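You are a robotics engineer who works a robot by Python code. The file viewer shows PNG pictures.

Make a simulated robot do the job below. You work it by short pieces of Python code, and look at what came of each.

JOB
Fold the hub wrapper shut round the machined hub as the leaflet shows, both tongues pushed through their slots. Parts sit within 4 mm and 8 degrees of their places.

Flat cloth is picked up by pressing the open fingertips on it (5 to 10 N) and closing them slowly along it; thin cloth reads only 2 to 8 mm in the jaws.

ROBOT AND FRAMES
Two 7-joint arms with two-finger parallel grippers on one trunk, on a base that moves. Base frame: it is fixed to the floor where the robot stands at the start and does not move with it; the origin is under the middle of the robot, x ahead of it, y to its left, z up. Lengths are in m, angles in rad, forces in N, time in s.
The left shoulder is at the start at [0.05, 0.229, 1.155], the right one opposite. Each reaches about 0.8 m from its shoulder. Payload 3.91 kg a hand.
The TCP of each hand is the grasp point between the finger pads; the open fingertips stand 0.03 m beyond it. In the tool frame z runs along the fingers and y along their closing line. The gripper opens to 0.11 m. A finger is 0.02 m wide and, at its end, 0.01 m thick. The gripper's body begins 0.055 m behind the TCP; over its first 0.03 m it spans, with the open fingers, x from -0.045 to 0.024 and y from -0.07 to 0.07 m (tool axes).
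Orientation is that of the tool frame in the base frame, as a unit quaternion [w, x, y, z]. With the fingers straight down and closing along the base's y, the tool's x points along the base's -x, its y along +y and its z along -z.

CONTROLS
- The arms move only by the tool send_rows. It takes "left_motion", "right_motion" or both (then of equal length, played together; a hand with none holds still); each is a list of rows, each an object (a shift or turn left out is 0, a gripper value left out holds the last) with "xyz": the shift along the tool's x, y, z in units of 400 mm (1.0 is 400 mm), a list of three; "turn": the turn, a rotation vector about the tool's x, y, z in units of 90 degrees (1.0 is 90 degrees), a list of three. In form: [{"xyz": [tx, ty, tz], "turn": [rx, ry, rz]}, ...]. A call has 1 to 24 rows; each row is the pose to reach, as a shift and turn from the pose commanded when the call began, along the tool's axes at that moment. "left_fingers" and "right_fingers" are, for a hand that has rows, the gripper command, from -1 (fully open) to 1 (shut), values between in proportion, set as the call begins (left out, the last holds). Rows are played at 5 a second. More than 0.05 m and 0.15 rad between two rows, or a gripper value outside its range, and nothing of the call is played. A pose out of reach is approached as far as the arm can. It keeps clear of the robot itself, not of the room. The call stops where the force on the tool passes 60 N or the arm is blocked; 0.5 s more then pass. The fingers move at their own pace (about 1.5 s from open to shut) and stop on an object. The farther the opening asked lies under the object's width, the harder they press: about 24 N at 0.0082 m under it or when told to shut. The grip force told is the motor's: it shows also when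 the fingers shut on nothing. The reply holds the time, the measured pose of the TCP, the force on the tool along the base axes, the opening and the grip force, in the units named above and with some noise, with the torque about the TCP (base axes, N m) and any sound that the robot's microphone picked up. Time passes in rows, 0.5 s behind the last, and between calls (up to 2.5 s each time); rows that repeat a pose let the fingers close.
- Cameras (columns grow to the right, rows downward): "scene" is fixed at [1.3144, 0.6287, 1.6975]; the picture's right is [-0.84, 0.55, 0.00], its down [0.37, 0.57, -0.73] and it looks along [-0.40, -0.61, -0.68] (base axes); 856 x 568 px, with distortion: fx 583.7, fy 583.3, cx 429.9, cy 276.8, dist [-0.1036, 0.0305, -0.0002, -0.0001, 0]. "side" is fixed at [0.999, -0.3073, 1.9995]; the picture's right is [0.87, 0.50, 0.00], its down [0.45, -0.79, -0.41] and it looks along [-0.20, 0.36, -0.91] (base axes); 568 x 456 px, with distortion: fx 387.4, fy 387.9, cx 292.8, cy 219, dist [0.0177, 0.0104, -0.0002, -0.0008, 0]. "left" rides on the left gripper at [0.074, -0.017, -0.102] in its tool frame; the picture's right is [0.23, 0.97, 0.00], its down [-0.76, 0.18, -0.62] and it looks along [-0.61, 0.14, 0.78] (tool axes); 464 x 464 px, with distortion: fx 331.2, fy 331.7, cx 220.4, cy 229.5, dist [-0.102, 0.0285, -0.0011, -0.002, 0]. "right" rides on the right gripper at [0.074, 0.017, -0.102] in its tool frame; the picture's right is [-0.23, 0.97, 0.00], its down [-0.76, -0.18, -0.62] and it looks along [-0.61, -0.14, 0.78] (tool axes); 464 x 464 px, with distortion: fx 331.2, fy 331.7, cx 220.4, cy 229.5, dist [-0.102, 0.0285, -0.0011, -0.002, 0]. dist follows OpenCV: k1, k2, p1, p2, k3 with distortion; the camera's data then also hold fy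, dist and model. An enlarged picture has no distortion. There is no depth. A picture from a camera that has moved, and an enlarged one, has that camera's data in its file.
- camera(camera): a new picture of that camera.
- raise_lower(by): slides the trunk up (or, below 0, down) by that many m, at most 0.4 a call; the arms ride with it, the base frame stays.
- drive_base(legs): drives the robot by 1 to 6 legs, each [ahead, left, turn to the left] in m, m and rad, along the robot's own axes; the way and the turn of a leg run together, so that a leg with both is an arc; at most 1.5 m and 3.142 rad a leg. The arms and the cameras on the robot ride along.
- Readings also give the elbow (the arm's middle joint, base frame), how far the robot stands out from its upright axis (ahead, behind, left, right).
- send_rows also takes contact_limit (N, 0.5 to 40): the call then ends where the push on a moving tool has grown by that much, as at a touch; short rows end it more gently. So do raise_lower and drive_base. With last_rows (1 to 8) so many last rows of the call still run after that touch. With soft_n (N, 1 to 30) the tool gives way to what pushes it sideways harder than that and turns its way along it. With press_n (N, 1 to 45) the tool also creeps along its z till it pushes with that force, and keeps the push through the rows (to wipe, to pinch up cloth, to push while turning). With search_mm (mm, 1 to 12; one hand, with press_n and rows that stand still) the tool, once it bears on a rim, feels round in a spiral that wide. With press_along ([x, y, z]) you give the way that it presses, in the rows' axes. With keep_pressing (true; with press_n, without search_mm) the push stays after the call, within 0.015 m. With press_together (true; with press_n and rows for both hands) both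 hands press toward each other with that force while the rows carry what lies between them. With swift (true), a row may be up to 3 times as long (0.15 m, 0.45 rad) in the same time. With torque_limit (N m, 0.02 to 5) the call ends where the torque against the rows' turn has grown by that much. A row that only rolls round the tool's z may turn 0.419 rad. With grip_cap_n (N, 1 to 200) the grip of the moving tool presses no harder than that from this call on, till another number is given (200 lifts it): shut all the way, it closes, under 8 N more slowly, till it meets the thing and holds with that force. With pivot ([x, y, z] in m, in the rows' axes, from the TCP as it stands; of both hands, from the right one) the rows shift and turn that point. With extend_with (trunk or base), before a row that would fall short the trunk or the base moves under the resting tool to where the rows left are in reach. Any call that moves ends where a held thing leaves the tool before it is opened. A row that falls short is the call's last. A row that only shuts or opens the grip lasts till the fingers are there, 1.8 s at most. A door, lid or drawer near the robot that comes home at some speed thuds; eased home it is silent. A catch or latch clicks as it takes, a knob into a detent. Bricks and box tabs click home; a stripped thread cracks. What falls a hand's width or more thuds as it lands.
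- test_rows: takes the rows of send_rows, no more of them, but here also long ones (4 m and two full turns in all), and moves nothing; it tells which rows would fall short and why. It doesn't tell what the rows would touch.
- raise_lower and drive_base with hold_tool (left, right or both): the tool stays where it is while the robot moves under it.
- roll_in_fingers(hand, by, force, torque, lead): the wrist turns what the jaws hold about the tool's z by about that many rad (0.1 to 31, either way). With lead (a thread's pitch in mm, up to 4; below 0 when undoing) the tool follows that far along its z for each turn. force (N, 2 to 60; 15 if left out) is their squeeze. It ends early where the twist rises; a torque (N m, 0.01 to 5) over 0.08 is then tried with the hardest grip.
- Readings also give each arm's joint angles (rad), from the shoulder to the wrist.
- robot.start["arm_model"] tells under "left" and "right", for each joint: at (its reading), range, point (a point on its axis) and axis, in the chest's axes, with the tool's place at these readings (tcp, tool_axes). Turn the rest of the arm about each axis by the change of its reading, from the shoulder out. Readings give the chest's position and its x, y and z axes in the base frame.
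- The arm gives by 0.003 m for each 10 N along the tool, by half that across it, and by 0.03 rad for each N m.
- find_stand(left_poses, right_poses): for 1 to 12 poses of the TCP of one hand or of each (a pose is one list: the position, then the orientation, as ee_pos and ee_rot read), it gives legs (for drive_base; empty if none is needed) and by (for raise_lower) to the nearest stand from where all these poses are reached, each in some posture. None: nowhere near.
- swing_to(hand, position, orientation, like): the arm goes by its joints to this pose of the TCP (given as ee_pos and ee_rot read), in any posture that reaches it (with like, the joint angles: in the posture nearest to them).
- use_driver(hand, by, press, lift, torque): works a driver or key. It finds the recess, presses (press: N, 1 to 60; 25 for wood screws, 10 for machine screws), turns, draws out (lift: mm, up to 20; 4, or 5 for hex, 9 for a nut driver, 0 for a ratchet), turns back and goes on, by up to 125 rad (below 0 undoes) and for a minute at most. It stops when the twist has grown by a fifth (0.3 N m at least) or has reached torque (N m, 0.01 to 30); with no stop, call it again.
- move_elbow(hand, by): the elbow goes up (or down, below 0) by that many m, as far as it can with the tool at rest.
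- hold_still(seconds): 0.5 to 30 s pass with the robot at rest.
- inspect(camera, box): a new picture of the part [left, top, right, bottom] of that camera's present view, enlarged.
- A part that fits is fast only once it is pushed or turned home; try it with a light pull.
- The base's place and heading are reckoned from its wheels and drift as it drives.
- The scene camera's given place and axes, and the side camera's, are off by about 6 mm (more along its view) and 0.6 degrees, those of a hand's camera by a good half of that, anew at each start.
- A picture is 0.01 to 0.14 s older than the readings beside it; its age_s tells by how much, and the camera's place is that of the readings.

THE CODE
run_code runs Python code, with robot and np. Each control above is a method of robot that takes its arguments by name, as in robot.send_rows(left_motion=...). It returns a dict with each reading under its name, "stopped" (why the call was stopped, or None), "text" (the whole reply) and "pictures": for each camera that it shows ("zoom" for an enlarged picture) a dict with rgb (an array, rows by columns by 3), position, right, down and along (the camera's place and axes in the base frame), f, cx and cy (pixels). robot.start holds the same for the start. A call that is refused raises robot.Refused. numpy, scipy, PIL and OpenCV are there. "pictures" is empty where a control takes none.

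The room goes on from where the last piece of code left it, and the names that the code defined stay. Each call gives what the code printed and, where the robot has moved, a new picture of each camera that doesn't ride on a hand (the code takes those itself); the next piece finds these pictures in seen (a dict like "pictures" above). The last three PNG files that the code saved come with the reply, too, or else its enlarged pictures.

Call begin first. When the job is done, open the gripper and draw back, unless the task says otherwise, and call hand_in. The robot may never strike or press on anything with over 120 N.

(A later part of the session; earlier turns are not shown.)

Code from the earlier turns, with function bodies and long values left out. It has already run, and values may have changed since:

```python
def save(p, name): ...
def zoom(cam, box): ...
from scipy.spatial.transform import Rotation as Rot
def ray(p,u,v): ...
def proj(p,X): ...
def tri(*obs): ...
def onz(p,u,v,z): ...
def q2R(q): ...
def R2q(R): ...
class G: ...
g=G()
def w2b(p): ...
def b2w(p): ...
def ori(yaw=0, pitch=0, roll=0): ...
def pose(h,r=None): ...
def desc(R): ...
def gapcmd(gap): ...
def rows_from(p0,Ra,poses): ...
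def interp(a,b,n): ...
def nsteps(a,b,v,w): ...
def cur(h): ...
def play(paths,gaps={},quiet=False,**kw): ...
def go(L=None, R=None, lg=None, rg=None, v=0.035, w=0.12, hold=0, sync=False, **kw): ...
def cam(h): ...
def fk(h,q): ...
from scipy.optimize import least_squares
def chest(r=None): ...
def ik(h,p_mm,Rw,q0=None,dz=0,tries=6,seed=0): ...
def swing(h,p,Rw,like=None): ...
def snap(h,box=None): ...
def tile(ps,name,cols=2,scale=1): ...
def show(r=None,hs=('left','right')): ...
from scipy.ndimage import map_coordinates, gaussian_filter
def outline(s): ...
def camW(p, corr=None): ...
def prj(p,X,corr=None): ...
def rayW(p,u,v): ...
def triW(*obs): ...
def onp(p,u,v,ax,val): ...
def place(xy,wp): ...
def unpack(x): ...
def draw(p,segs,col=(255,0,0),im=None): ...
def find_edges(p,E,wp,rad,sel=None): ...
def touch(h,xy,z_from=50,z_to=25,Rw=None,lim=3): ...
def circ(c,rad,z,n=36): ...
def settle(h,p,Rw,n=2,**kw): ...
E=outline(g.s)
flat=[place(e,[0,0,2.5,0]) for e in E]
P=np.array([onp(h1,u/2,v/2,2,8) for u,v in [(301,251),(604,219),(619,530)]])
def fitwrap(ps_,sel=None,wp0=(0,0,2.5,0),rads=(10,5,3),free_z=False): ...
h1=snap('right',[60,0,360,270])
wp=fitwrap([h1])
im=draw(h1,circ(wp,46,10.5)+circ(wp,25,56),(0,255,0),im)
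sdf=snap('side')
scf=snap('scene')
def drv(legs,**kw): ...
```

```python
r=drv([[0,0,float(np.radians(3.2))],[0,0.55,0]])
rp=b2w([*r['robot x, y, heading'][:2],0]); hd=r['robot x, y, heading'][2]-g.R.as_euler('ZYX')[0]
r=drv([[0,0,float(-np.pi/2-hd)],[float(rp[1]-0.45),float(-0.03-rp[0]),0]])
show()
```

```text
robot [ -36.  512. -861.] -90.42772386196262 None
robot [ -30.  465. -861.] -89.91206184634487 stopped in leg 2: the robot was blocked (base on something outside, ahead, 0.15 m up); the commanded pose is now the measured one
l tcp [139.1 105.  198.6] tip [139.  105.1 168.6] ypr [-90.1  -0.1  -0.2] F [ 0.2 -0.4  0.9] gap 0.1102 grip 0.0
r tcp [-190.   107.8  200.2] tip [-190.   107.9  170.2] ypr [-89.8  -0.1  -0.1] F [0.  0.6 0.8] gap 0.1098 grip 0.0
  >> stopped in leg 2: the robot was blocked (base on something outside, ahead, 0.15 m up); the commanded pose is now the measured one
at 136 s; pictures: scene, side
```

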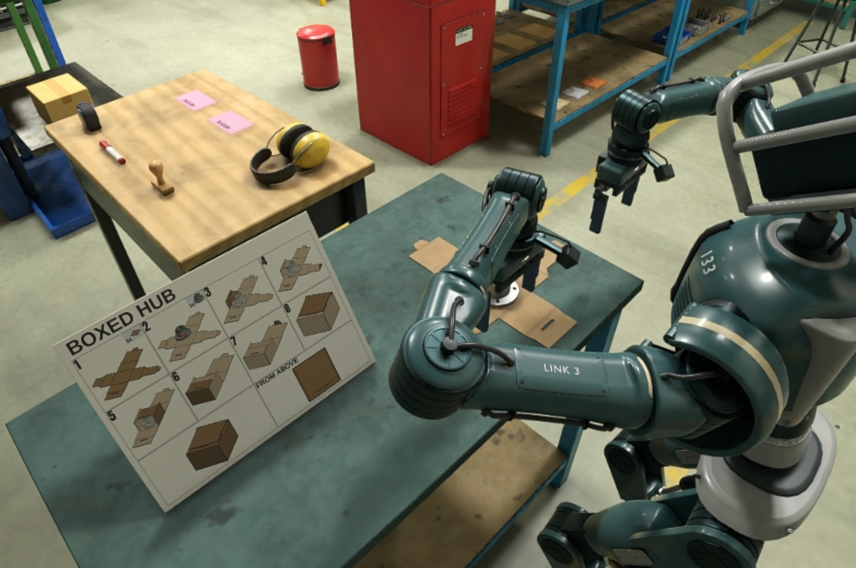

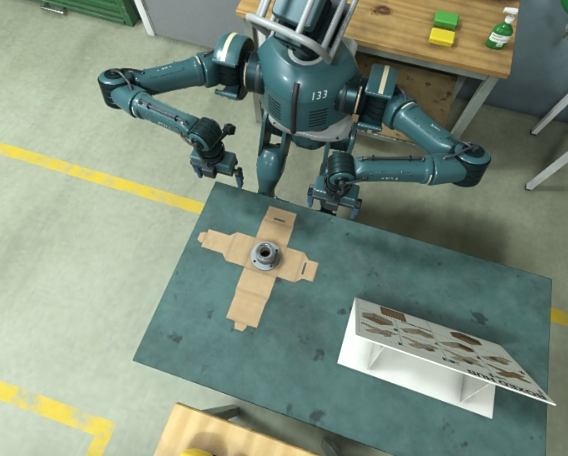

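```python
g.of=g.o.copy(); g.Rf=g.R
def camW(p,corr=None):
    c=g.corr[p['cam']] if corr is None else corr
    M=np.stack([p['right'],p['down'],p['along']],1); M=Rot.from_matrix(M).as_matrix(); pos=np.array(p['position'],float)
    pos=pos+M@c[:3]/1000; M=M@Rot.from_rotvec(c[3:]/1000).as_matrix()
    o,Rr=(g.of,g.Rf) if p['cam'] in('scene','side') else (g.o,g.R)
    return Rr.inv().apply(pos-o)*1000, Rr.inv().as_matrix()@M
r=go(L=([100,20,170],ori(-90,0)),R=([-150,20,170],ori(-90,0)),hold=4)
l1=snap('left'); r1=snap('right'); sd=snap('side',[180,195,330,345]); fitwrap([sd])
tile([draw(l1,flat),draw(r1,flat)],'a.png',2,1.5)
```

```text
l tcp [100.7  24.  169.4] tip [100.5  24.1 139.4] ypr [-90.1  -0.1  -0.2] F [-0.1 -0.3 -0.4] gap 0.1102 grip 0.1
r tcp [-150.9   18.6  167.8] tip [-151.    18.6  137.8] ypr [-89.8  -0.1  -0.1] F [ 0.3 -0.6  0. ] gap 0.1098 grip 0.0
wrap [ 0.16 -0.18  2.5  -0.74] [200] 0.02
at 137 s; pictures: scene, side, a.png
```

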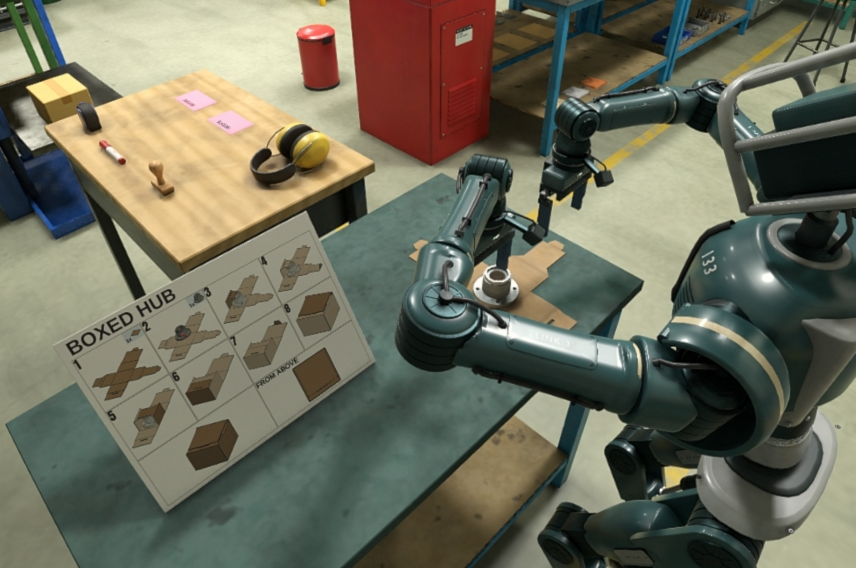

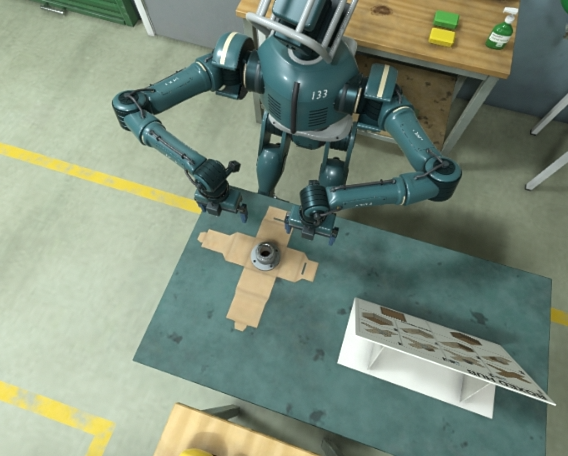

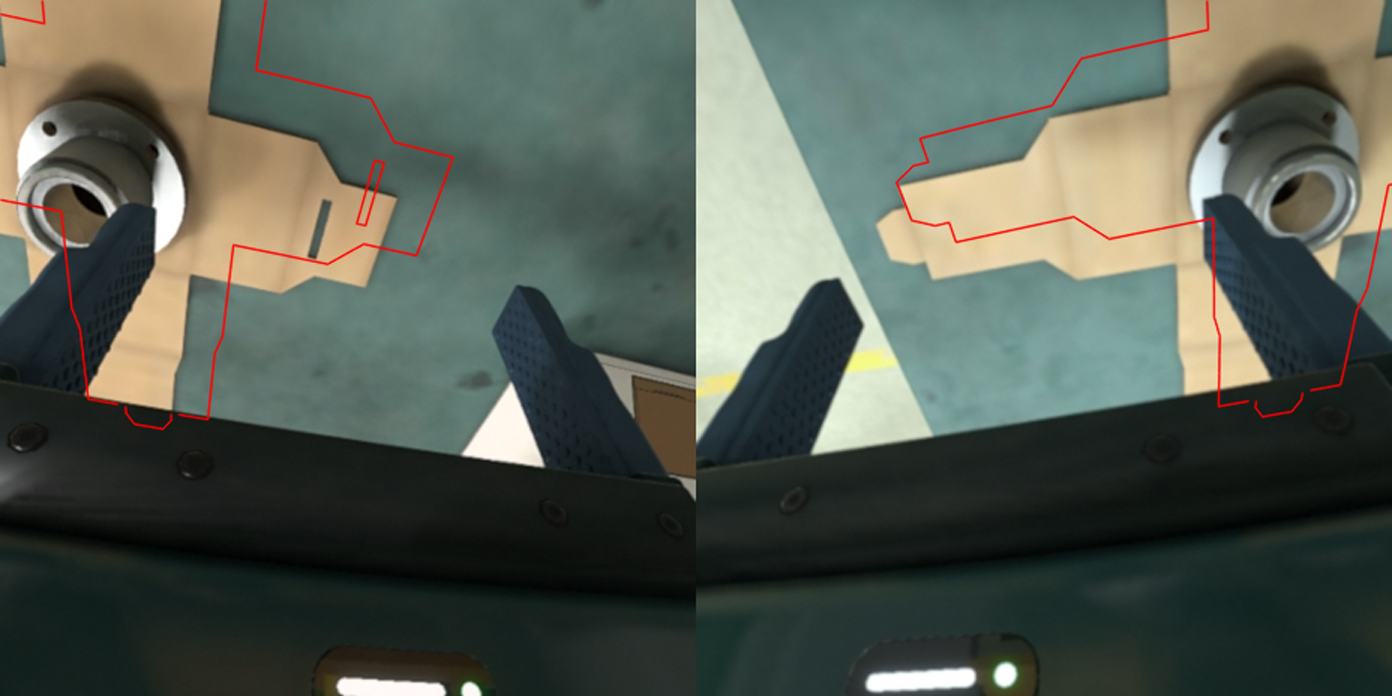

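```python
a=onp(l1,209/1.5,114/1.5,2,2.5); b=onp(r1,(1169-696)/1.5,95/1.5,2,2.5); print(a,b)
m=(a+b)/2
wp=fitwrap([l1,r1],wp0=(m[0],m[1]-49.6,2.5,0),rads=(14,8,4))
def reseat(wp,fixed=False):
    for h in('left','right'):
        if g.cmd[h] is not None: g.cmd[h]=(w2b(g.cmd[h][0]),g.R*g.cmd[h][1])
    g.o=w2b([wp[0]/1000,wp[1]/1000,0]); g.R=g.R*Rot.from_euler('z',wp[3]/1000)
    for h in('left','right'):
        if g.cmd[h] is not None: g.cmd[h]=(b2w(g.cmd[h][0]),g.R.inv()*g.cmd[h][1])
reseat(wp)
print('robot',np.round(b2w([*g.last['robot x, y, heading'][:2],0])*1000))
r=go(L=([110,0,130],ori(180,0)),R=([-140,0,130],ori(0,0)),hold=4)
l2=snap('left'); r2=snap('right')
fitwrap([l2]);fitwrap([r2]);fitwrap([l1]);fitwrap([r1]); wp=fitwrap([l2,r2])
tile([draw(l2,flat),draw(r2,flat)],'a.png',2,1.5); print(r['left_joint angles'],r['right_joint angles'])
```

```text
[31.  23.2  2.5] [-72.3  23.3   2.5]
wrap [-22.73 -26.02   2.5  -21.37] [73, 79] 0.49
robot [ -19.  490. -860.]
l tcp [108.4   2.4 129.4] tip [108.5   2.5  99.4] ypr [180.   -0.1  -0.2] F [-0.4 -0.  -0.3] gap 0.1102 grip 0.2
r tcp [-141.2   -0.4  130.1] tip [-141.2   -0.5  100.1] ypr [-0.2 -0.  -0.1] F [-0.  -0.2 -0.2] gap 0.1098 grip 0.1
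wrap [ 1.72  1.53  2.5  -6.82] [79] 0.24
wrap [ 0.37 -0.77  2.5  -6.18] [63] 0.25
wrap [-0.55  1.25  2.5  -8.55] [74] 0.01
wrap [ 0.99 -1.09  2.5  -6.77] [79] 0.01
wrap [1.43 0.45 2.5  0.84] [79, 64] 0.52
[1.695, 0.522, -1.658, 1.576, 1.679, -1.546, -0.545] [1.637, 0.576, -1.578, 1.614, 1.628, -1.597, -0.504]
at 141 s; pictures: scene, side, a.png
```

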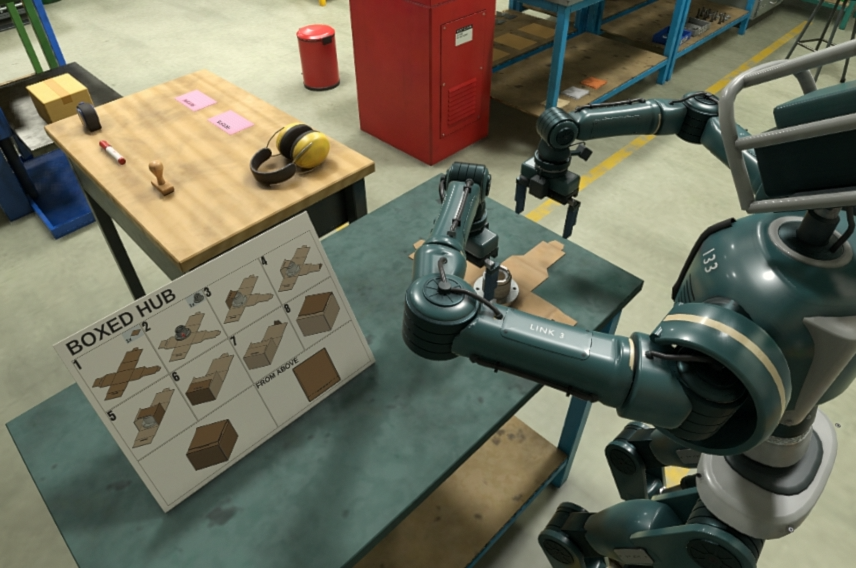

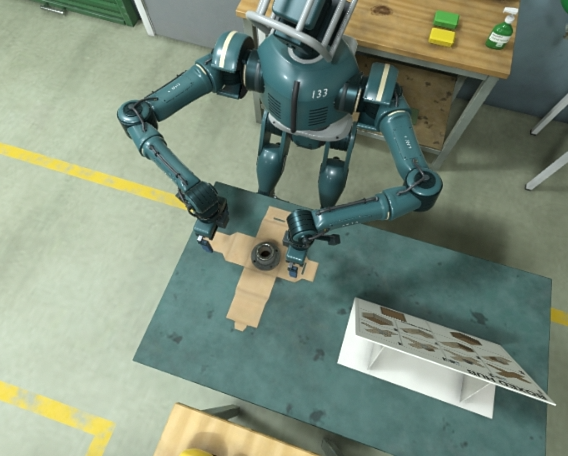

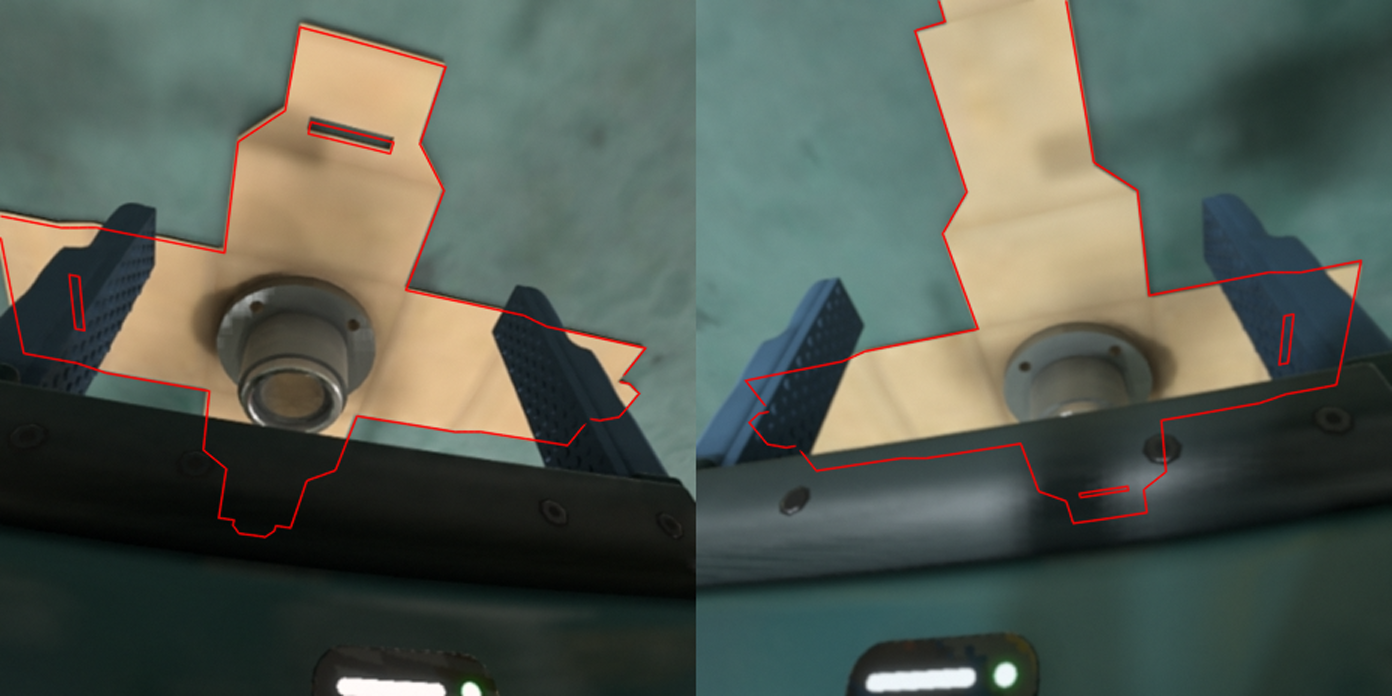

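```python
reseat([0.7,0.3,2.5,-7])
def tip(p,Rw): return (np.array(p,float)-Rw.apply([0,0,30]),Rw)
Rl=ori(180,0)
go(L=tip([146,1,25],Rl),lg=0.078,sync=True,hold=3,quiet=True)
settle('left',*tip([146,1,7],Rl),n=2)
r=go(L=tip([146,1,-4],Rl),v=0.0008,contact_limit=3)
a=snap('left'); tile([draw(a,flat)],'a.png',1,2)
```

```text
l tcp [146.4   0.2  37.5] tip [146.4   0.3   7.5] ypr [-180.    -0.    -0.2] F [ 0.1 -0.3  0.1] gap 0.078 grip 0.1
l tcp [146.4   1.   30.6] tip [146.4   1.1   0.6] ypr [-180.    -0.    -0.2] F [-0.2 -0.4  0.1] gap 0.078 grip 0.0
  >> stopped in row 13 (left hand): the force on the tool changed by as much as was asked; the commanded pose now lies on the row's line, as far along as the tool got
at 147 s; pictures: scene, side, a.png
```

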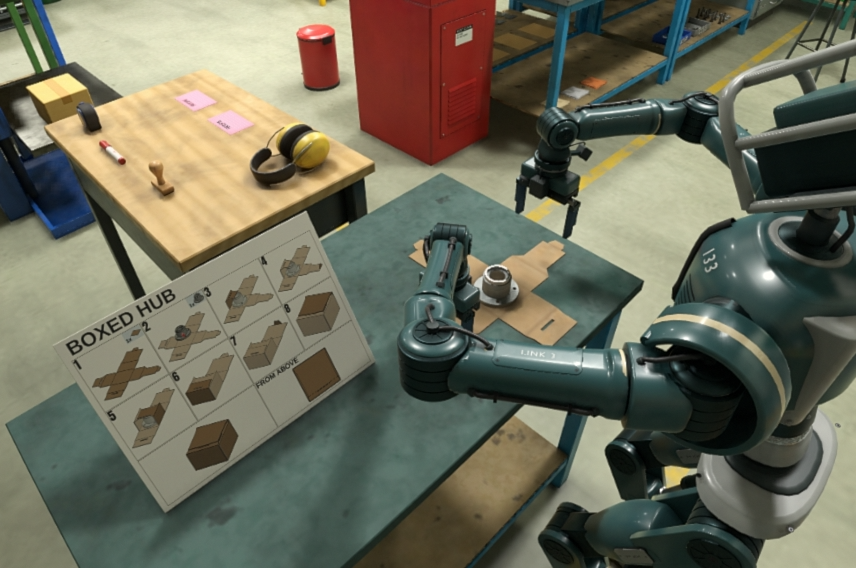

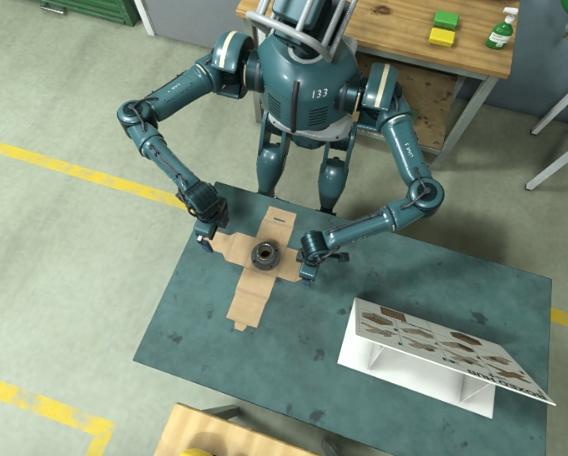

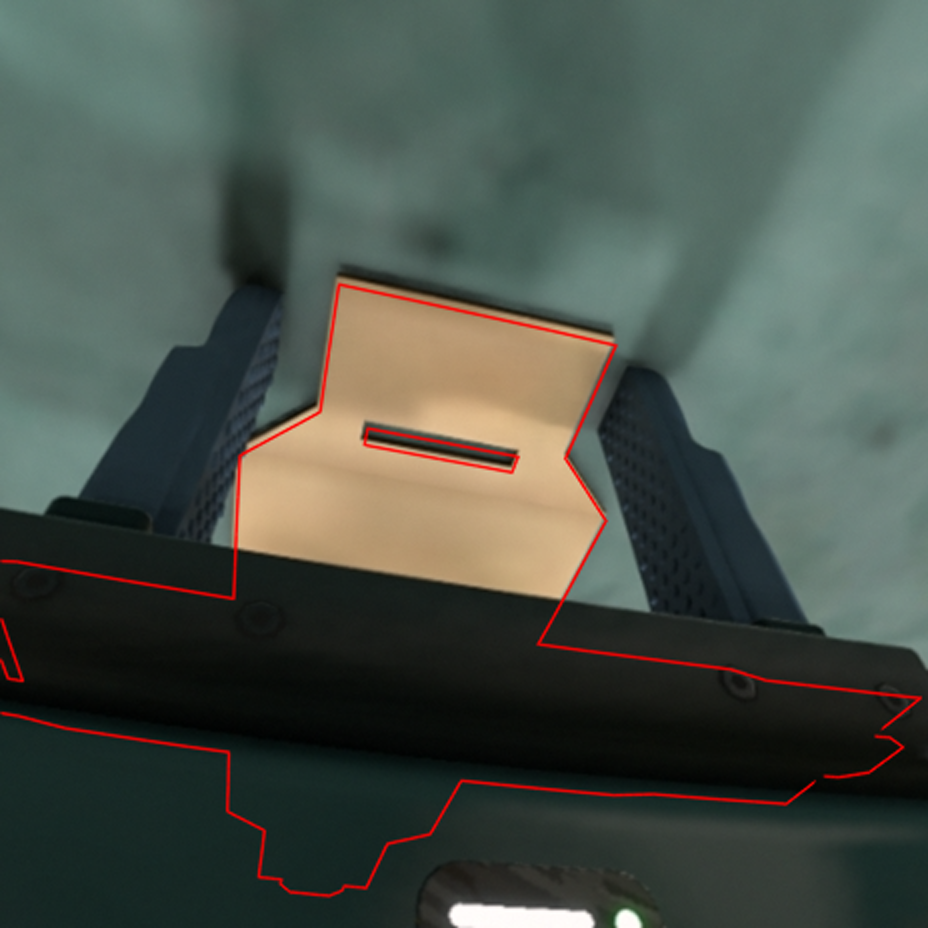

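```python
r=go(L=tip([146.4,1.1,0.2],Rl),hold=1,sync=True)
r=go(L=(None,None),lg=0.0,grip_cap_n=8,hold=8)
def rotabout(P,c,axis,deg):
    Q=Rot.from_rotvec(np.array(axis,float)*np.radians(deg)); c=np.array(c,float)
    return (c+Q.apply(np.array(P[0])-c),Q*P[1])
def curmm(h): 
    p,Rw=cur(h); return (p*1000,Rw)
PA=curmm('left'); cA=[51.7,0,1.25]; axA=[0,-1,0]
if 0.055<r['left_finger_gap']<0.066:
    r=go(L=[rotabout(PA,cA,axA,d) for d in np.arange(2,21,2)],hold=4)
a=snap('left'); b=snap('right'); sd=snap('side',[225,215,335,310]); tile([a,b,sd],'a.png',3)
```

```text
l tcp [146.4   1.1  30.7] tip [146.3   1.1   0.7] ypr [179.9   0.2   0.1] F [ 0.3 -0.3  2.1] gap 0.0779 grip 0.1
l tcp [146.6   0.9  30.5] tip [146.6   0.9   0.5] ypr [-180.    -0.1    0. ] F [ 0.  -0.2  0.6] gap 0.0612 grip 7.2
l tcp [130.4   1.6  59.6] tip [140.6   1.6  31.4] ypr [-179.9  -19.8   -0. ] F [ 0.1 -0.  -1.6] gap 0.0612 grip 7.3
at 154 s; pictures: scene, side, a.png
```

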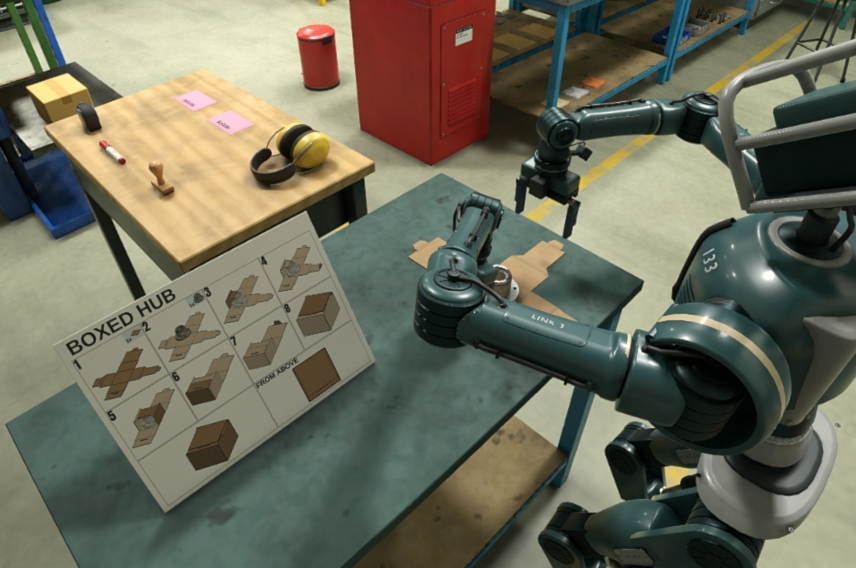

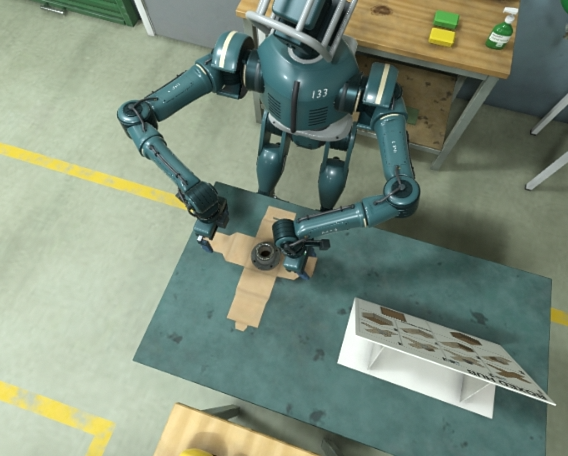

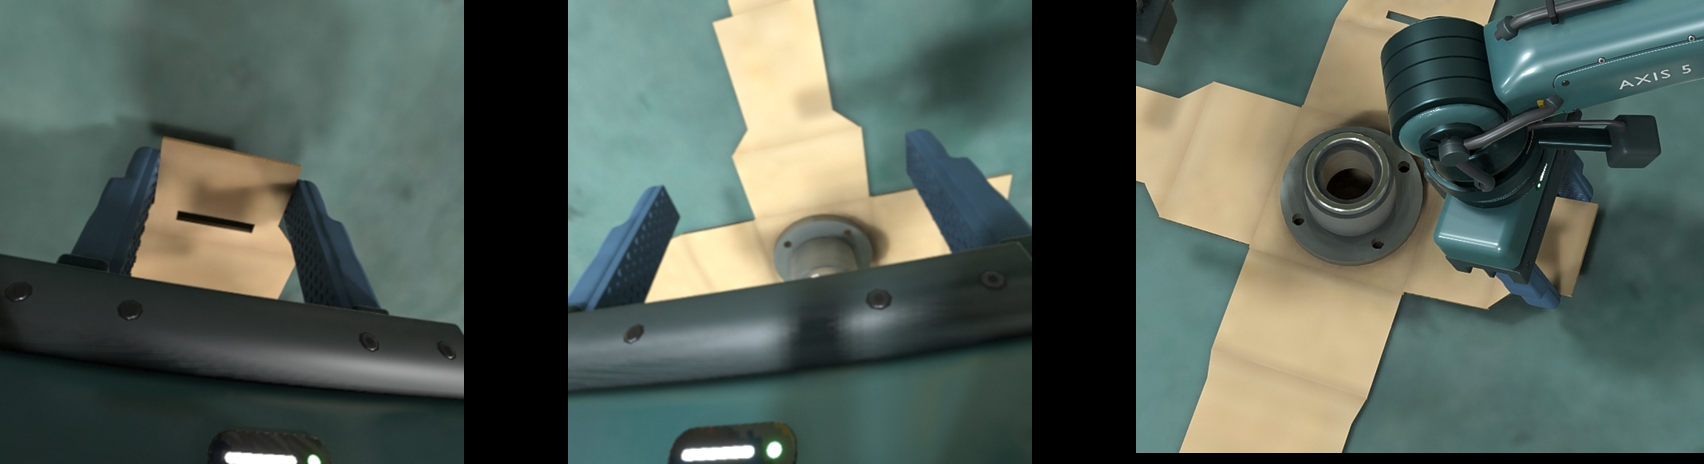

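```python
go(R=([-290,40,130],ori(0,0)),quiet=True)
for lo,hi in((20,40),(40,60)):
    r=go(L=[rotabout(PA,cA,axA,d) for d in np.arange(lo+2,hi+1,2)],hold=5); print(g.R.inv().apply(r['left_moment']))
a=snap('left'); sd=snap('side',[225,215,335,310])
r=go(L=(None,None),lg=0.085,hold=6)
b=snap('left'); sd2=snap('side',[225,215,335,310]); tile([a,draw(sd,flat),b,draw(sd2,flat)],'a.png',2)
```

```text
l tcp [105.6   0.2  83.4] tip [124.8   0.3  60.4] ypr [-179.5  -39.8    0.1] F [ 0.9 -0.  -0.9] gap 0.0612 grip 6.9
[-0.008   0.0117 -0.02  ]
l tcp [72.8  1.9 96.2] tip [98.7  1.8 81.1] ypr [-179.4  -59.7    0.7] F [ 0.7 -1.1 -0.6] gap 0.0612 grip 7.4
[-0.0306 -0.0553  0.05  ]
l tcp [72.8  1.9 96.2] tip [98.7  1.8 81.1] ypr [-179.4  -59.7    0.7] F [ 0.1 -0.1  0. ] gap 0.0853 grip 0.1
at 163 s; pictures: scene, side, a.png
```

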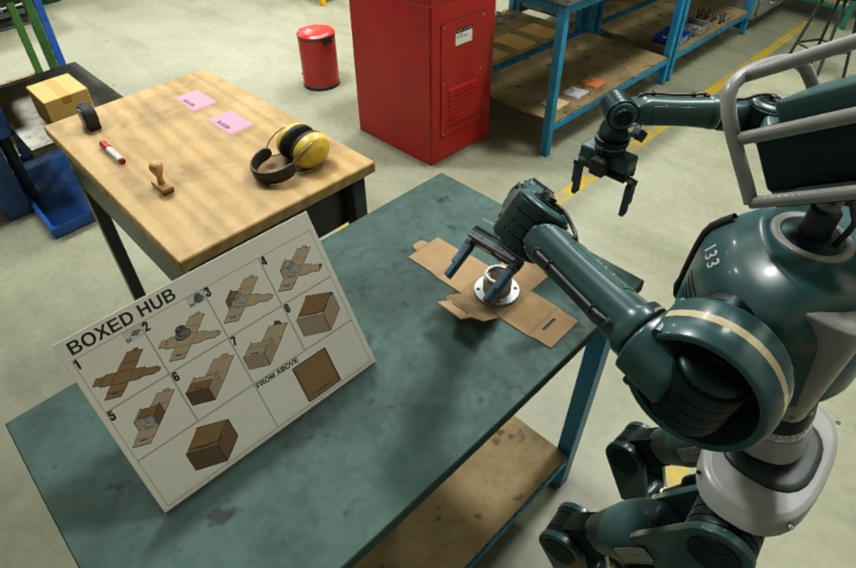

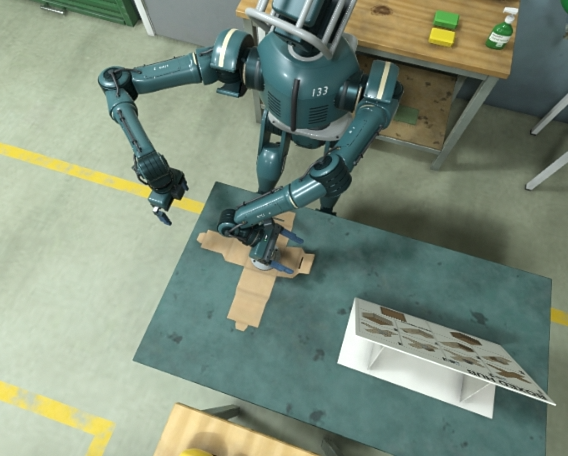

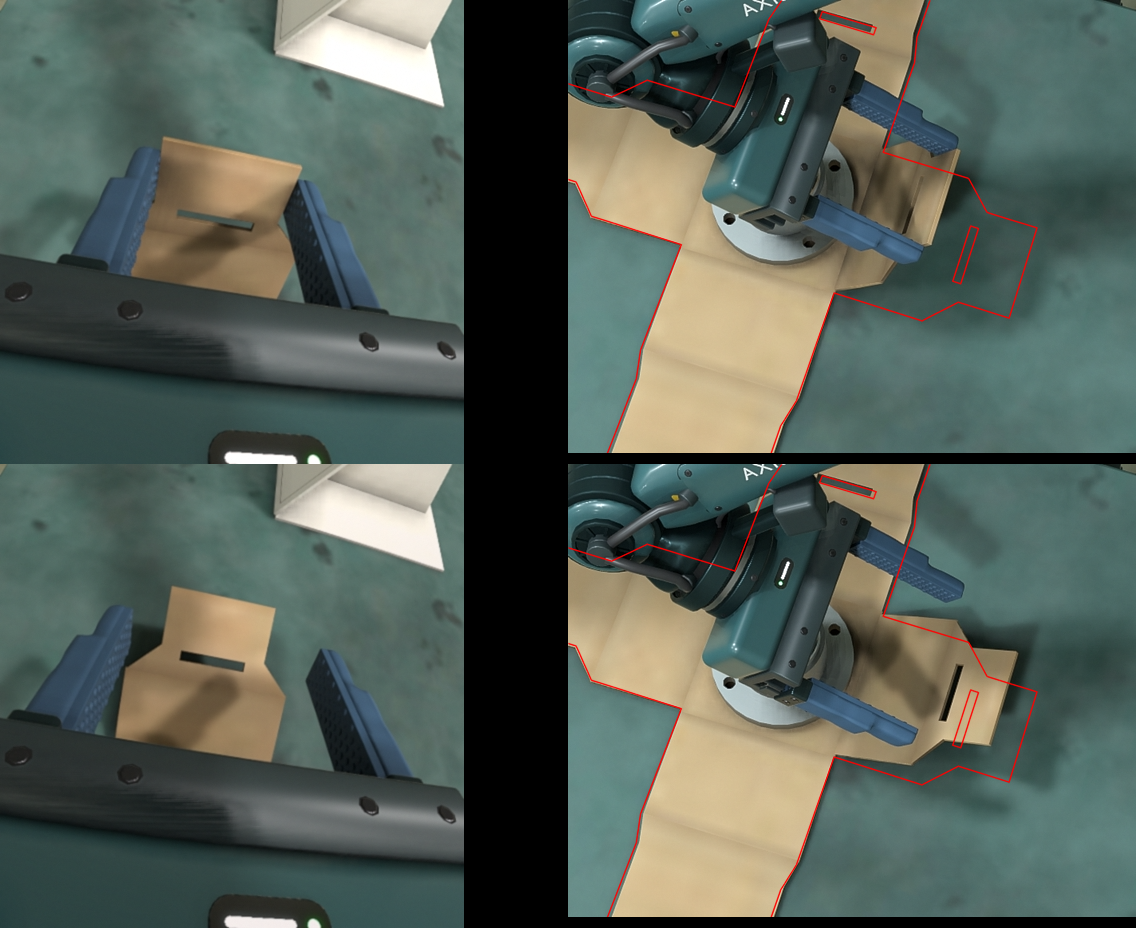

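```python
T=2.5
ARM={'A':dict(d=np.array([1.,0,0]),cr=[51.7,110.1]),'B':dict(d=np.array([-1.,0,0]),cr=[51.7,113.6,203.3]),
     'C':dict(d=np.array([0,1.,0]),cr=[51.7,116.2]),'D':dict(d=np.array([0,-1.,0]),cr=[51.7,120.8,210.5])}
POLY={'A':[[(51.7,49.6),(110.1,49.6)],[(110.1,49.6),(128.3,31.1),(161.8,31.1)]],
      'B':[[(51.7,49.6),(113.6,49.6)],[(113.6,49.6),(131.7,31.1),(203,31.1)],[(203.3,18.1),(211.6,18.1),(223.9,11.8)]],
      'C':[[(51.7,51.7),(116.2,51.7)],[(116.2,51.7),(134.4,47.6),(167.9,47.6)]],
      'D':[[(51.7,51.7),(120.8,51.7)],[(120.8,51.7),(139.1,47.6),(209.7,47.6)],[(210.5,18.1),(218.3,18.1),(230.6,11.8)]]}
SLOT={'A':(120.9,126.2,19.2),'C':(127.2,132.8,19.2)}
g.ang={'A':[0,0],'B':[0,0,0],'C':[0,0],'D':[0,0,0]}; g.wp=np.array([0,0,0.])
def prof(arm,ang,s,n=0,k=None):
    cr=ARM[arm]['cr']; u,z,a=cr[0],T/2,0
    if k is None: k=max(i for i in range(len(cr)) if s>=cr[i]-1e-6)
    for i in range(k+1):
        a+=np.radians(ang[i]); L=(cr[i+1] if i<k else s)-cr[i]; u+=L*np.cos(a); z+=L*np.sin(a)
    return u-n*np.sin(a), z+n*np.cos(a)
def pt(arm,s,t,n=0,ang=None,k=None,wp=None):
    u,z=prof(arm,g.ang[arm] if ang is None else ang,s,n,k); d=ARM[arm]['d']; e=np.cross([0,0,1],d); P=d*u+e*t+[0,0,z]
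    wp=g.wp if wp is None else wp
    return Rot.from_euler('z',wp[2]/1000).apply(P)+[wp[0],wp[1],0]
def armsegs(arm,ang=None,n=T/2,wp=None):
    S_=[]
    for k,pl in enumerate(POLY[arm]):
        loop=[(s,t) for s,t in pl]+[(s,-t) for s,t in pl[::-1]]; loop.append(loop[0])
        P=[pt(arm,s,t,n,ang,k,wp) for s,t in loop]; S_+=list(zip(P[:-1],P[1:]))
    if arm in SLOT:
        a,b,w=SLOT[arm]; P=[pt(arm,s,t,n,ang,1,wp) for s,t in[(a,-w),(a,w),(b,w),(b,-w),(a,-w)]]; S_+=list(zip(P[:-1],P[1:]))
    return S_
def allsegs(arms='ABCD',n=T/2): return sum([armsegs(a,n=n) for a in arms],[])
def fitang(arm,obs,ang0=None,free=None):
    # obs: (pic,u,v,s,t,n)
    ang0=np.array(g.ang[arm] if ang0 is None else ang0,float)
    f=lambda a: np.r_[np.concatenate([prj(p,pt(arm,s,t,n,a))[0]-[u,v] for p,u,v,s,t,n in obs]),(a-ang0)*0.003]
    so=least_squares(f,ang0); print(arm,np.round(so.x,1),'res',np.round(so.fun[:-len(ang0)],1)); g.ang[arm]=list(so.x); return so.x
sel=[i for i,e in enumerate(outline(g.s)) if e[:,0].max()<53]
print(fitwrap([sd2],sel=sel))
fitang('A',[(b,172,587-464,161.8,31.1,1.25),(b,275,608-464,161.8,-31.1,1.25),(b,127,667-464,110.1,49.6,1.25),(b,286,696-464,110.1,-49.6,1.25)],[30,0])
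fitang('A',[(sd2,1017-568,652-464,161.8,31.1,1.25),(sd2,989-568,744-464,161.8,-31.1,1.25),(sd2,957-568,621-464,110.1,49.6,1.25),(sd2,911-568,764-464,110.1,-49.6,1.25)],[30,0])
tile([draw(b,allsegs('A')),draw(sd2,allsegs())],'a.png',2,1.5)
```

```text
wrap [-0.83  0.8   2.5  16.76] [63] 0.1
[-0.8301  0.796   2.4999 16.7579]
A [25.   0.7] res [8.6 2.7 3.3 4.2 7.2 1.  3.  1.9]
A [31.1  1.9] res [-1.8  2.5 -3.4  4.1 -1.2  1.4 -3.3  3.3]
at 163 s; pictures: a.png
```

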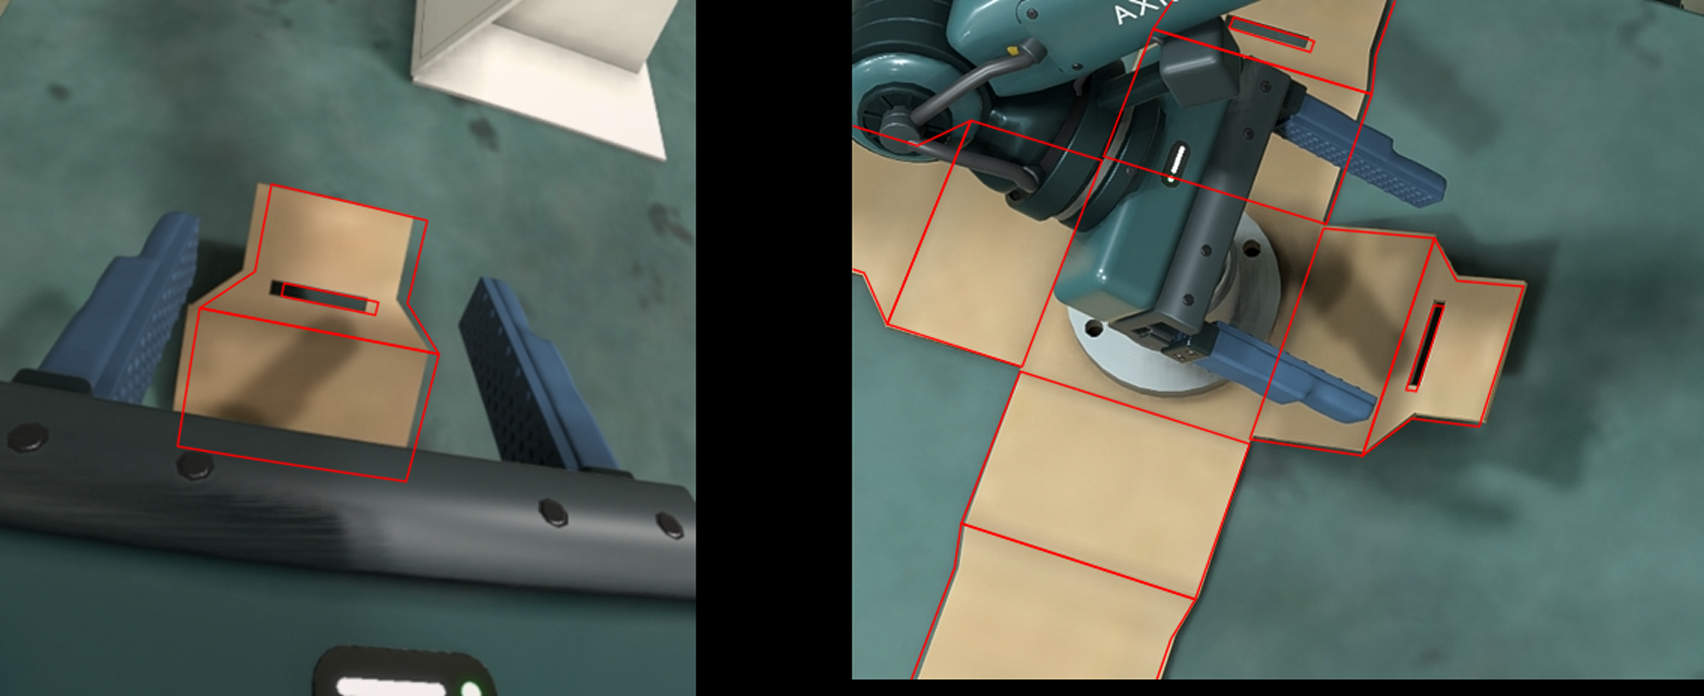

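```python
def reseat_f(wp):
    g.of=g.of+g.Rf.apply([wp[0]/1000,wp[1]/1000,0]); g.Rf=g.Rf*Rot.from_euler('z',wp[3]/1000)
def SEL(arms):
    out=[]
    for i,e in enumerate(outline(g.s)):
        m=e.mean(0); a='A' if m[0]>53 else 'B' if m[0]<-53 else 'C' if m[1]>53 else 'D'
        if a in arms: out.append(i)
    return out
go(L=[tip([90,1,110],ori(180,-45)),tip([110,0,120],ori(180,0))],lg=0.11,hold=4)
l2=snap('left'); sd=snap('side',[180,195,330,345]); sc=snap('scene',[400,190,590,360])
w1=fitwrap([l2],SEL('CD')); w2=fitwrap([sd],SEL('BCD')); fitwrap([sc],SEL('BCD'))
reseat_f(w2); reseat([w2[0]-0.16,w2[1]+0.18,0,w2[3]+0.74]); fitwrap([l2],SEL('CD'))
g.ang['A']=[29,1]
tile([draw(l2,allsegs()),draw(sd,allsegs())],'a.png',2,1.5)
```

```text
l tcp [109.6   0.6 148.7] tip [109.6   0.6 118.7] ypr [-180.   -0.    0.] F [-0.1 -0.1  0.3] gap 0.1098 grip 0.0
wrap [-0.38  5.68  2.5  17.58] [43] 0.13
wrap [-0.99  0.78  2.5  16.67] [146] 0.01
wrap [-1.11  0.26  2.5  16.44] [61] 0.0
wrap [0.85 4.68 2.5  0.25] [43] 0.08
at 166 s; pictures: scene, side, a.png
```

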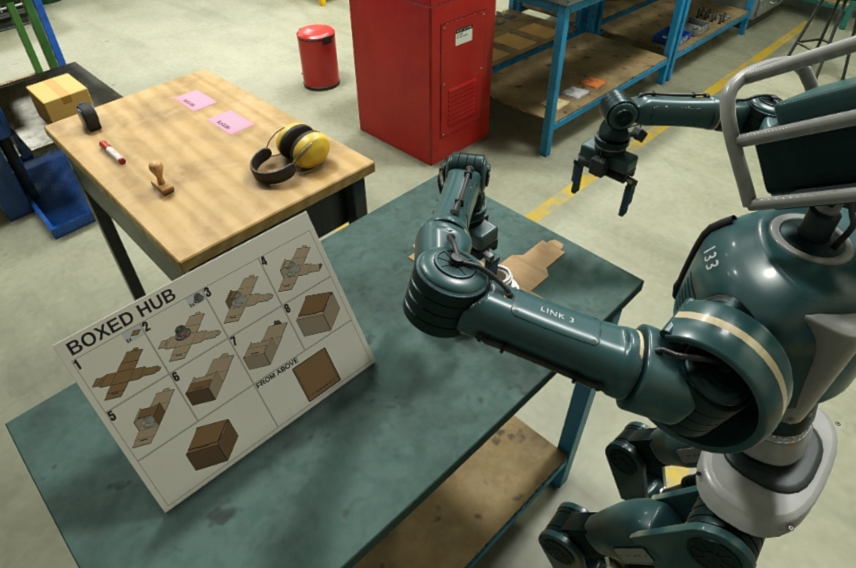

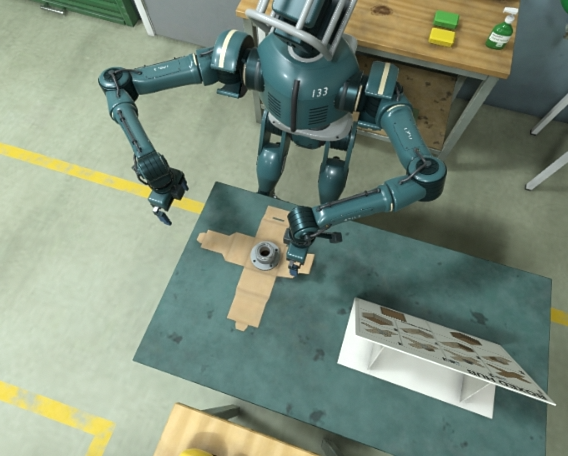

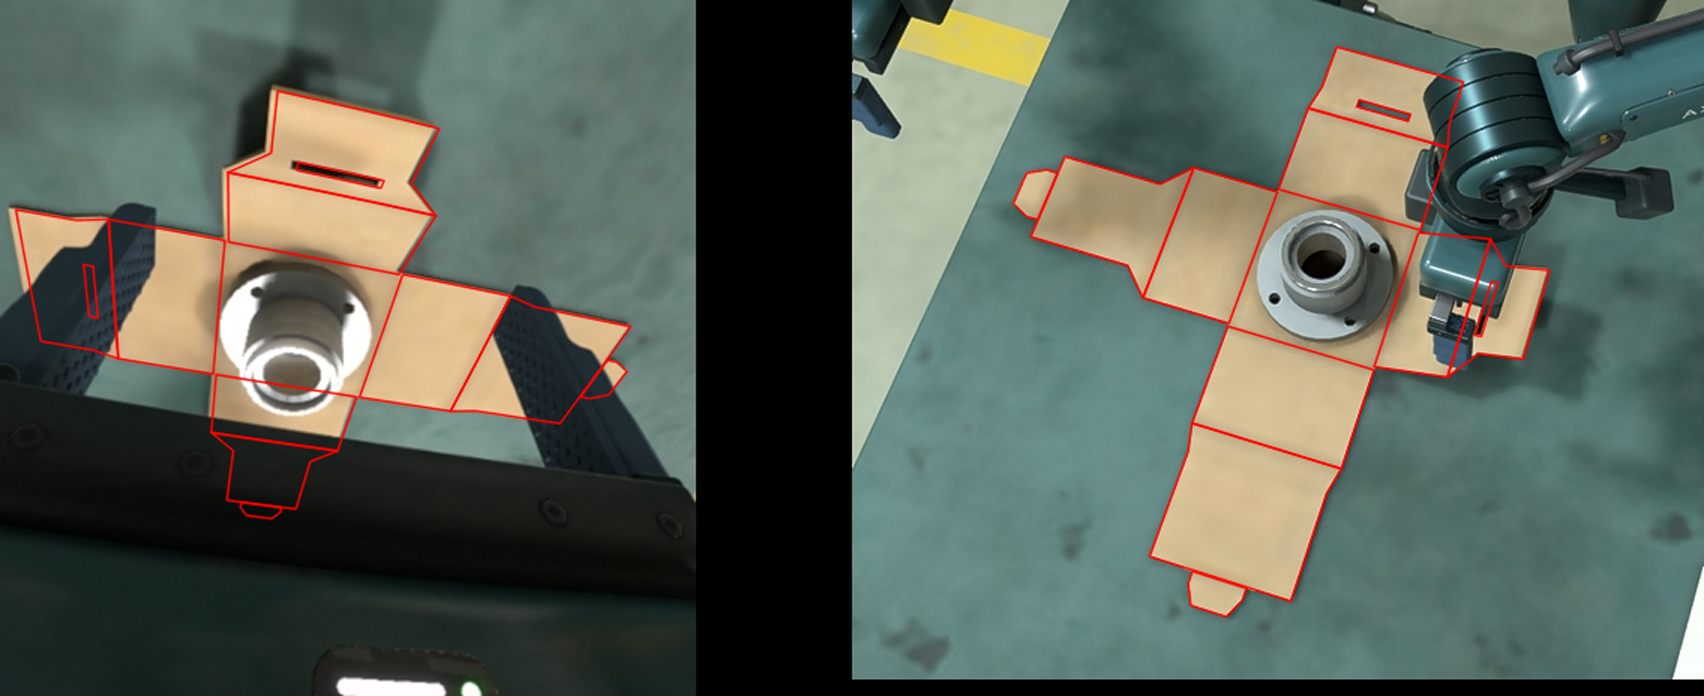

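```python
def pts_arm(arm,stn,k,ang,wp):
    cr=ARM[arm]['cr']; u,z,a=cr[0],T/2,0
    for i in range(k): a+=np.radians(ang[i]); L=cr[i+1]-cr[i]; u+=L*np.cos(a); z+=L*np.sin(a)
    a+=np.radians(ang[k]); L=stn[:,0]-cr[k]
    U=u+L*np.cos(a)-stn[:,2]*np.sin(a); Z=z+L*np.sin(a)+stn[:,2]*np.cos(a)
    d=ARM[arm]['d']; e=np.array([-d[1],d[0],0]); P=U[:,None]*d+stn[:,1:2]*e+Z[:,None]*[0,0,1.]
    c,s_=np.cos(wp[2]/1000),np.sin(wp[2]/1000)
    return np.stack([c*P[:,0]-s_*P[:,1]+wp[0],s_*P[:,0]+c*P[:,1]+wp[1],P[:,2]],1)
def free_edges(arm):
    # (k, a, b, outward normal in s,t)
    out=[]; n=len(POLY[arm])
    for k,pl in enumerate(POLY[arm]):
        for sg in(1,-1):
            for a,b in zip(pl[:-1],pl[1:]):
                a=np.array([a[0],sg*a[1]]);b=np.array([b[0],sg*b[1]]); d=(b-a)/np.linalg.norm(b-a); out.append((k,a,b,sg*np.array([-d[1],d[0]])))
        s_,t=pl[-1]
        if k==n-1: out.append((k,np.array([s_,-t]),np.array([s_,t]),np.array([1.,0])))
        elif k==1:
            for sg in(1,-1): out.append((k,np.array([s_,sg*25.]),np.array([s_,sg*t]),np.array([1.,0])))
    return out
def fit3(ps_,arms='ABCD',free=(),fitpose=True,rads=(10,5,3),apply=False,panels=None,quiet=False):
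    # free: list of (arm,index)
    def unp(x):
        ang={k:list(v) for k,v in g.ang.items()}
        for (a,i),v in zip(free,x[3:]): ang[a][i]=v
        return ang,x[:3]
    x0=np.r_[g.wp,[g.ang[a][i] for a,i in free]]; x=x0.copy(); pre=[]
    for p in ps_:
        im=np.asarray(p['rgb']).astype(float)
        pre.append((gaussian_filter(1.15*im[...,0]-0.5*im[...,1]-0.5*im[...,2],0.7),gaussian_filter((im[...,0]-im[...,1])/(im.sum(2)+10),1.0),gaussian_filter((im[...,2]-im[...,1])/(im.sum(2)+10),1.0)))
    for rad in rads:
        ang,wp=unp(x); O=[]; ts=np.arange(-rad,rad+.01,.25)
        for p,(sig,tan,blue) in zip(ps_,pre):
            co=camW(p)[0]
            for arm in arms:
                for k,a,b,nn in free_edges(arm):
                    if panels is not None and arm in panels and k not in panels[arm]: continue
                    L=np.linalg.norm(b-a); n=max(1,int(L/5)); m=a+(b-a)*((np.arange(n)+.5)/n)[:,None]
                    q=pts_arm(arm,np.array([[*m[0],0],[*m[0],1]]),k,ang[arm],wp); sgn=np.sign((co-q[0])@(q[1]-q[0]))
                    stn=np.c_[m,np.full(n,sgn*T/2)]
                    f3=lambda d: prj(p,pts_arm(arm,stn+[*d,0],k,ang[arm],wp))
                    u0,u1,u2=f3([0,0]),f3((b-a)/L),f3(nn); rows=[]
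                    for j in range(n):
                        tg=u1[j]-u0[j]; tg/=np.linalg.norm(tg); no=np.array([tg[1],-tg[0]])
                        if no@(u2[j]-u0[j])<0: no=-no
                        if not(rad+4<u0[j,0]<sig.shape[1]-rad-4 and rad+4<u0[j,1]<sig.shape[0]-rad-4): continue
                        qq=u0[j]+ts[:,None]*no; v=map_coordinates(sig,[qq[:,1],qq[:,0]],order=1); gr=gaussian_filter(-np.gradient(v),2); kk=np.argmax(gr)
                        if kk<2 or kk>len(ts)-3 or gr[kk]<0.8: continue
                        e=qq[kk]; f=lambda A,y: map_coordinates(A,[[y[1]],[y[0]]],order=1)[0]
                        if f(tan,e-3*no)<0.015 or f(blue,e+2.5*no)>0.02: continue
                        rows.append([*stn[j],*e,*no])
                    if rows: O.append((p,arm,k,np.array(rows)))
        def f(x):
            ang,wp=unp(x)
            out=[((prj(p,pts_arm(arm,o[:,:3],k,ang[arm],wp))-o[:,3:5])*o[:,5:7]).sum(1) for p,arm,k,o in O]
            out.append((x[:3]-x0[:3])*(np.array([.15,.15,.05]) if fitpose else 100)); out.append((x[3:]-x0[3:])*0.05)
            return np.concatenate(out)
        so=least_squares(f,x,loss='soft_l1',f_scale=.7,max_nfev=20); x=so.x
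    ang,wp=unp(x)
    if not quiet: print('fit wp',np.round(wp,1),{a:np.round(ang[a],1).tolist() for a in set(a for a,i in free)},'n',sum(len(o[3]) for o in O),'res',round(float(np.median(np.abs(so.fun))),2))
    if apply: g.ang=ang
    return wp,ang
fit3([sd,sc],free=[('A',0),('A',1)],apply=True)
fit3([l2],free=[]); fit3([l2],free=[('A',0),('A',1)])
print(g.last['robot x, y, heading'],g.last['chest position'])
# gripper angle phi: direction tip->wrist, measured from the arm's outward direction
YAW={'A':180,'B':0,'C':-90,'D':90}
def gp(arm,u,z,phi,t=0):
    d=ARM[arm]['d']; e=np.cross([0,0,1],d); return tip(d*u+e*t+[0,0,z],ori(YAW[arm],90-phi))
u,z=prof('A',g.ang['A'],132); print(u,z)
r=go(L=[gp('A',u+50,z+60,50,2),gp('A',u+28,z+28,45,2)],lg=0.085,hold=4)
a=snap('left',[60,20,400,300]); w,_=fit3([a],'A'); tile([draw(a,allsegs('A'))],'a.png',1,1.5)
```

```text
fit wp [-0.1 -0.2  0.5] {'A': [30.1, 0.1]} n 311 res 0.25
fit wp [ 0.8  2.7 -1.9] {} n 158 res 0.45
fit wp [ 0.7  2.6 -1.6] {'A': [29.7, -1.7]} n 169 res 0.45
[0.606, 0.4342, -1.357] [0.604, 0.4353, 1.1577]
121.16964654000172 41.52475604531298
l tcp [170.7   3.5  90. ] tip [149.5   3.3  68.7] ypr [179.8  44.8   0.5] F [ 0.1 -0.1 -0.3] gap 0.0865 grip 0.1
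fit wp [-6.8  0.5  1.2] {} n 19 res 0.36
at 169 s; pictures: scene, side, a.png
```

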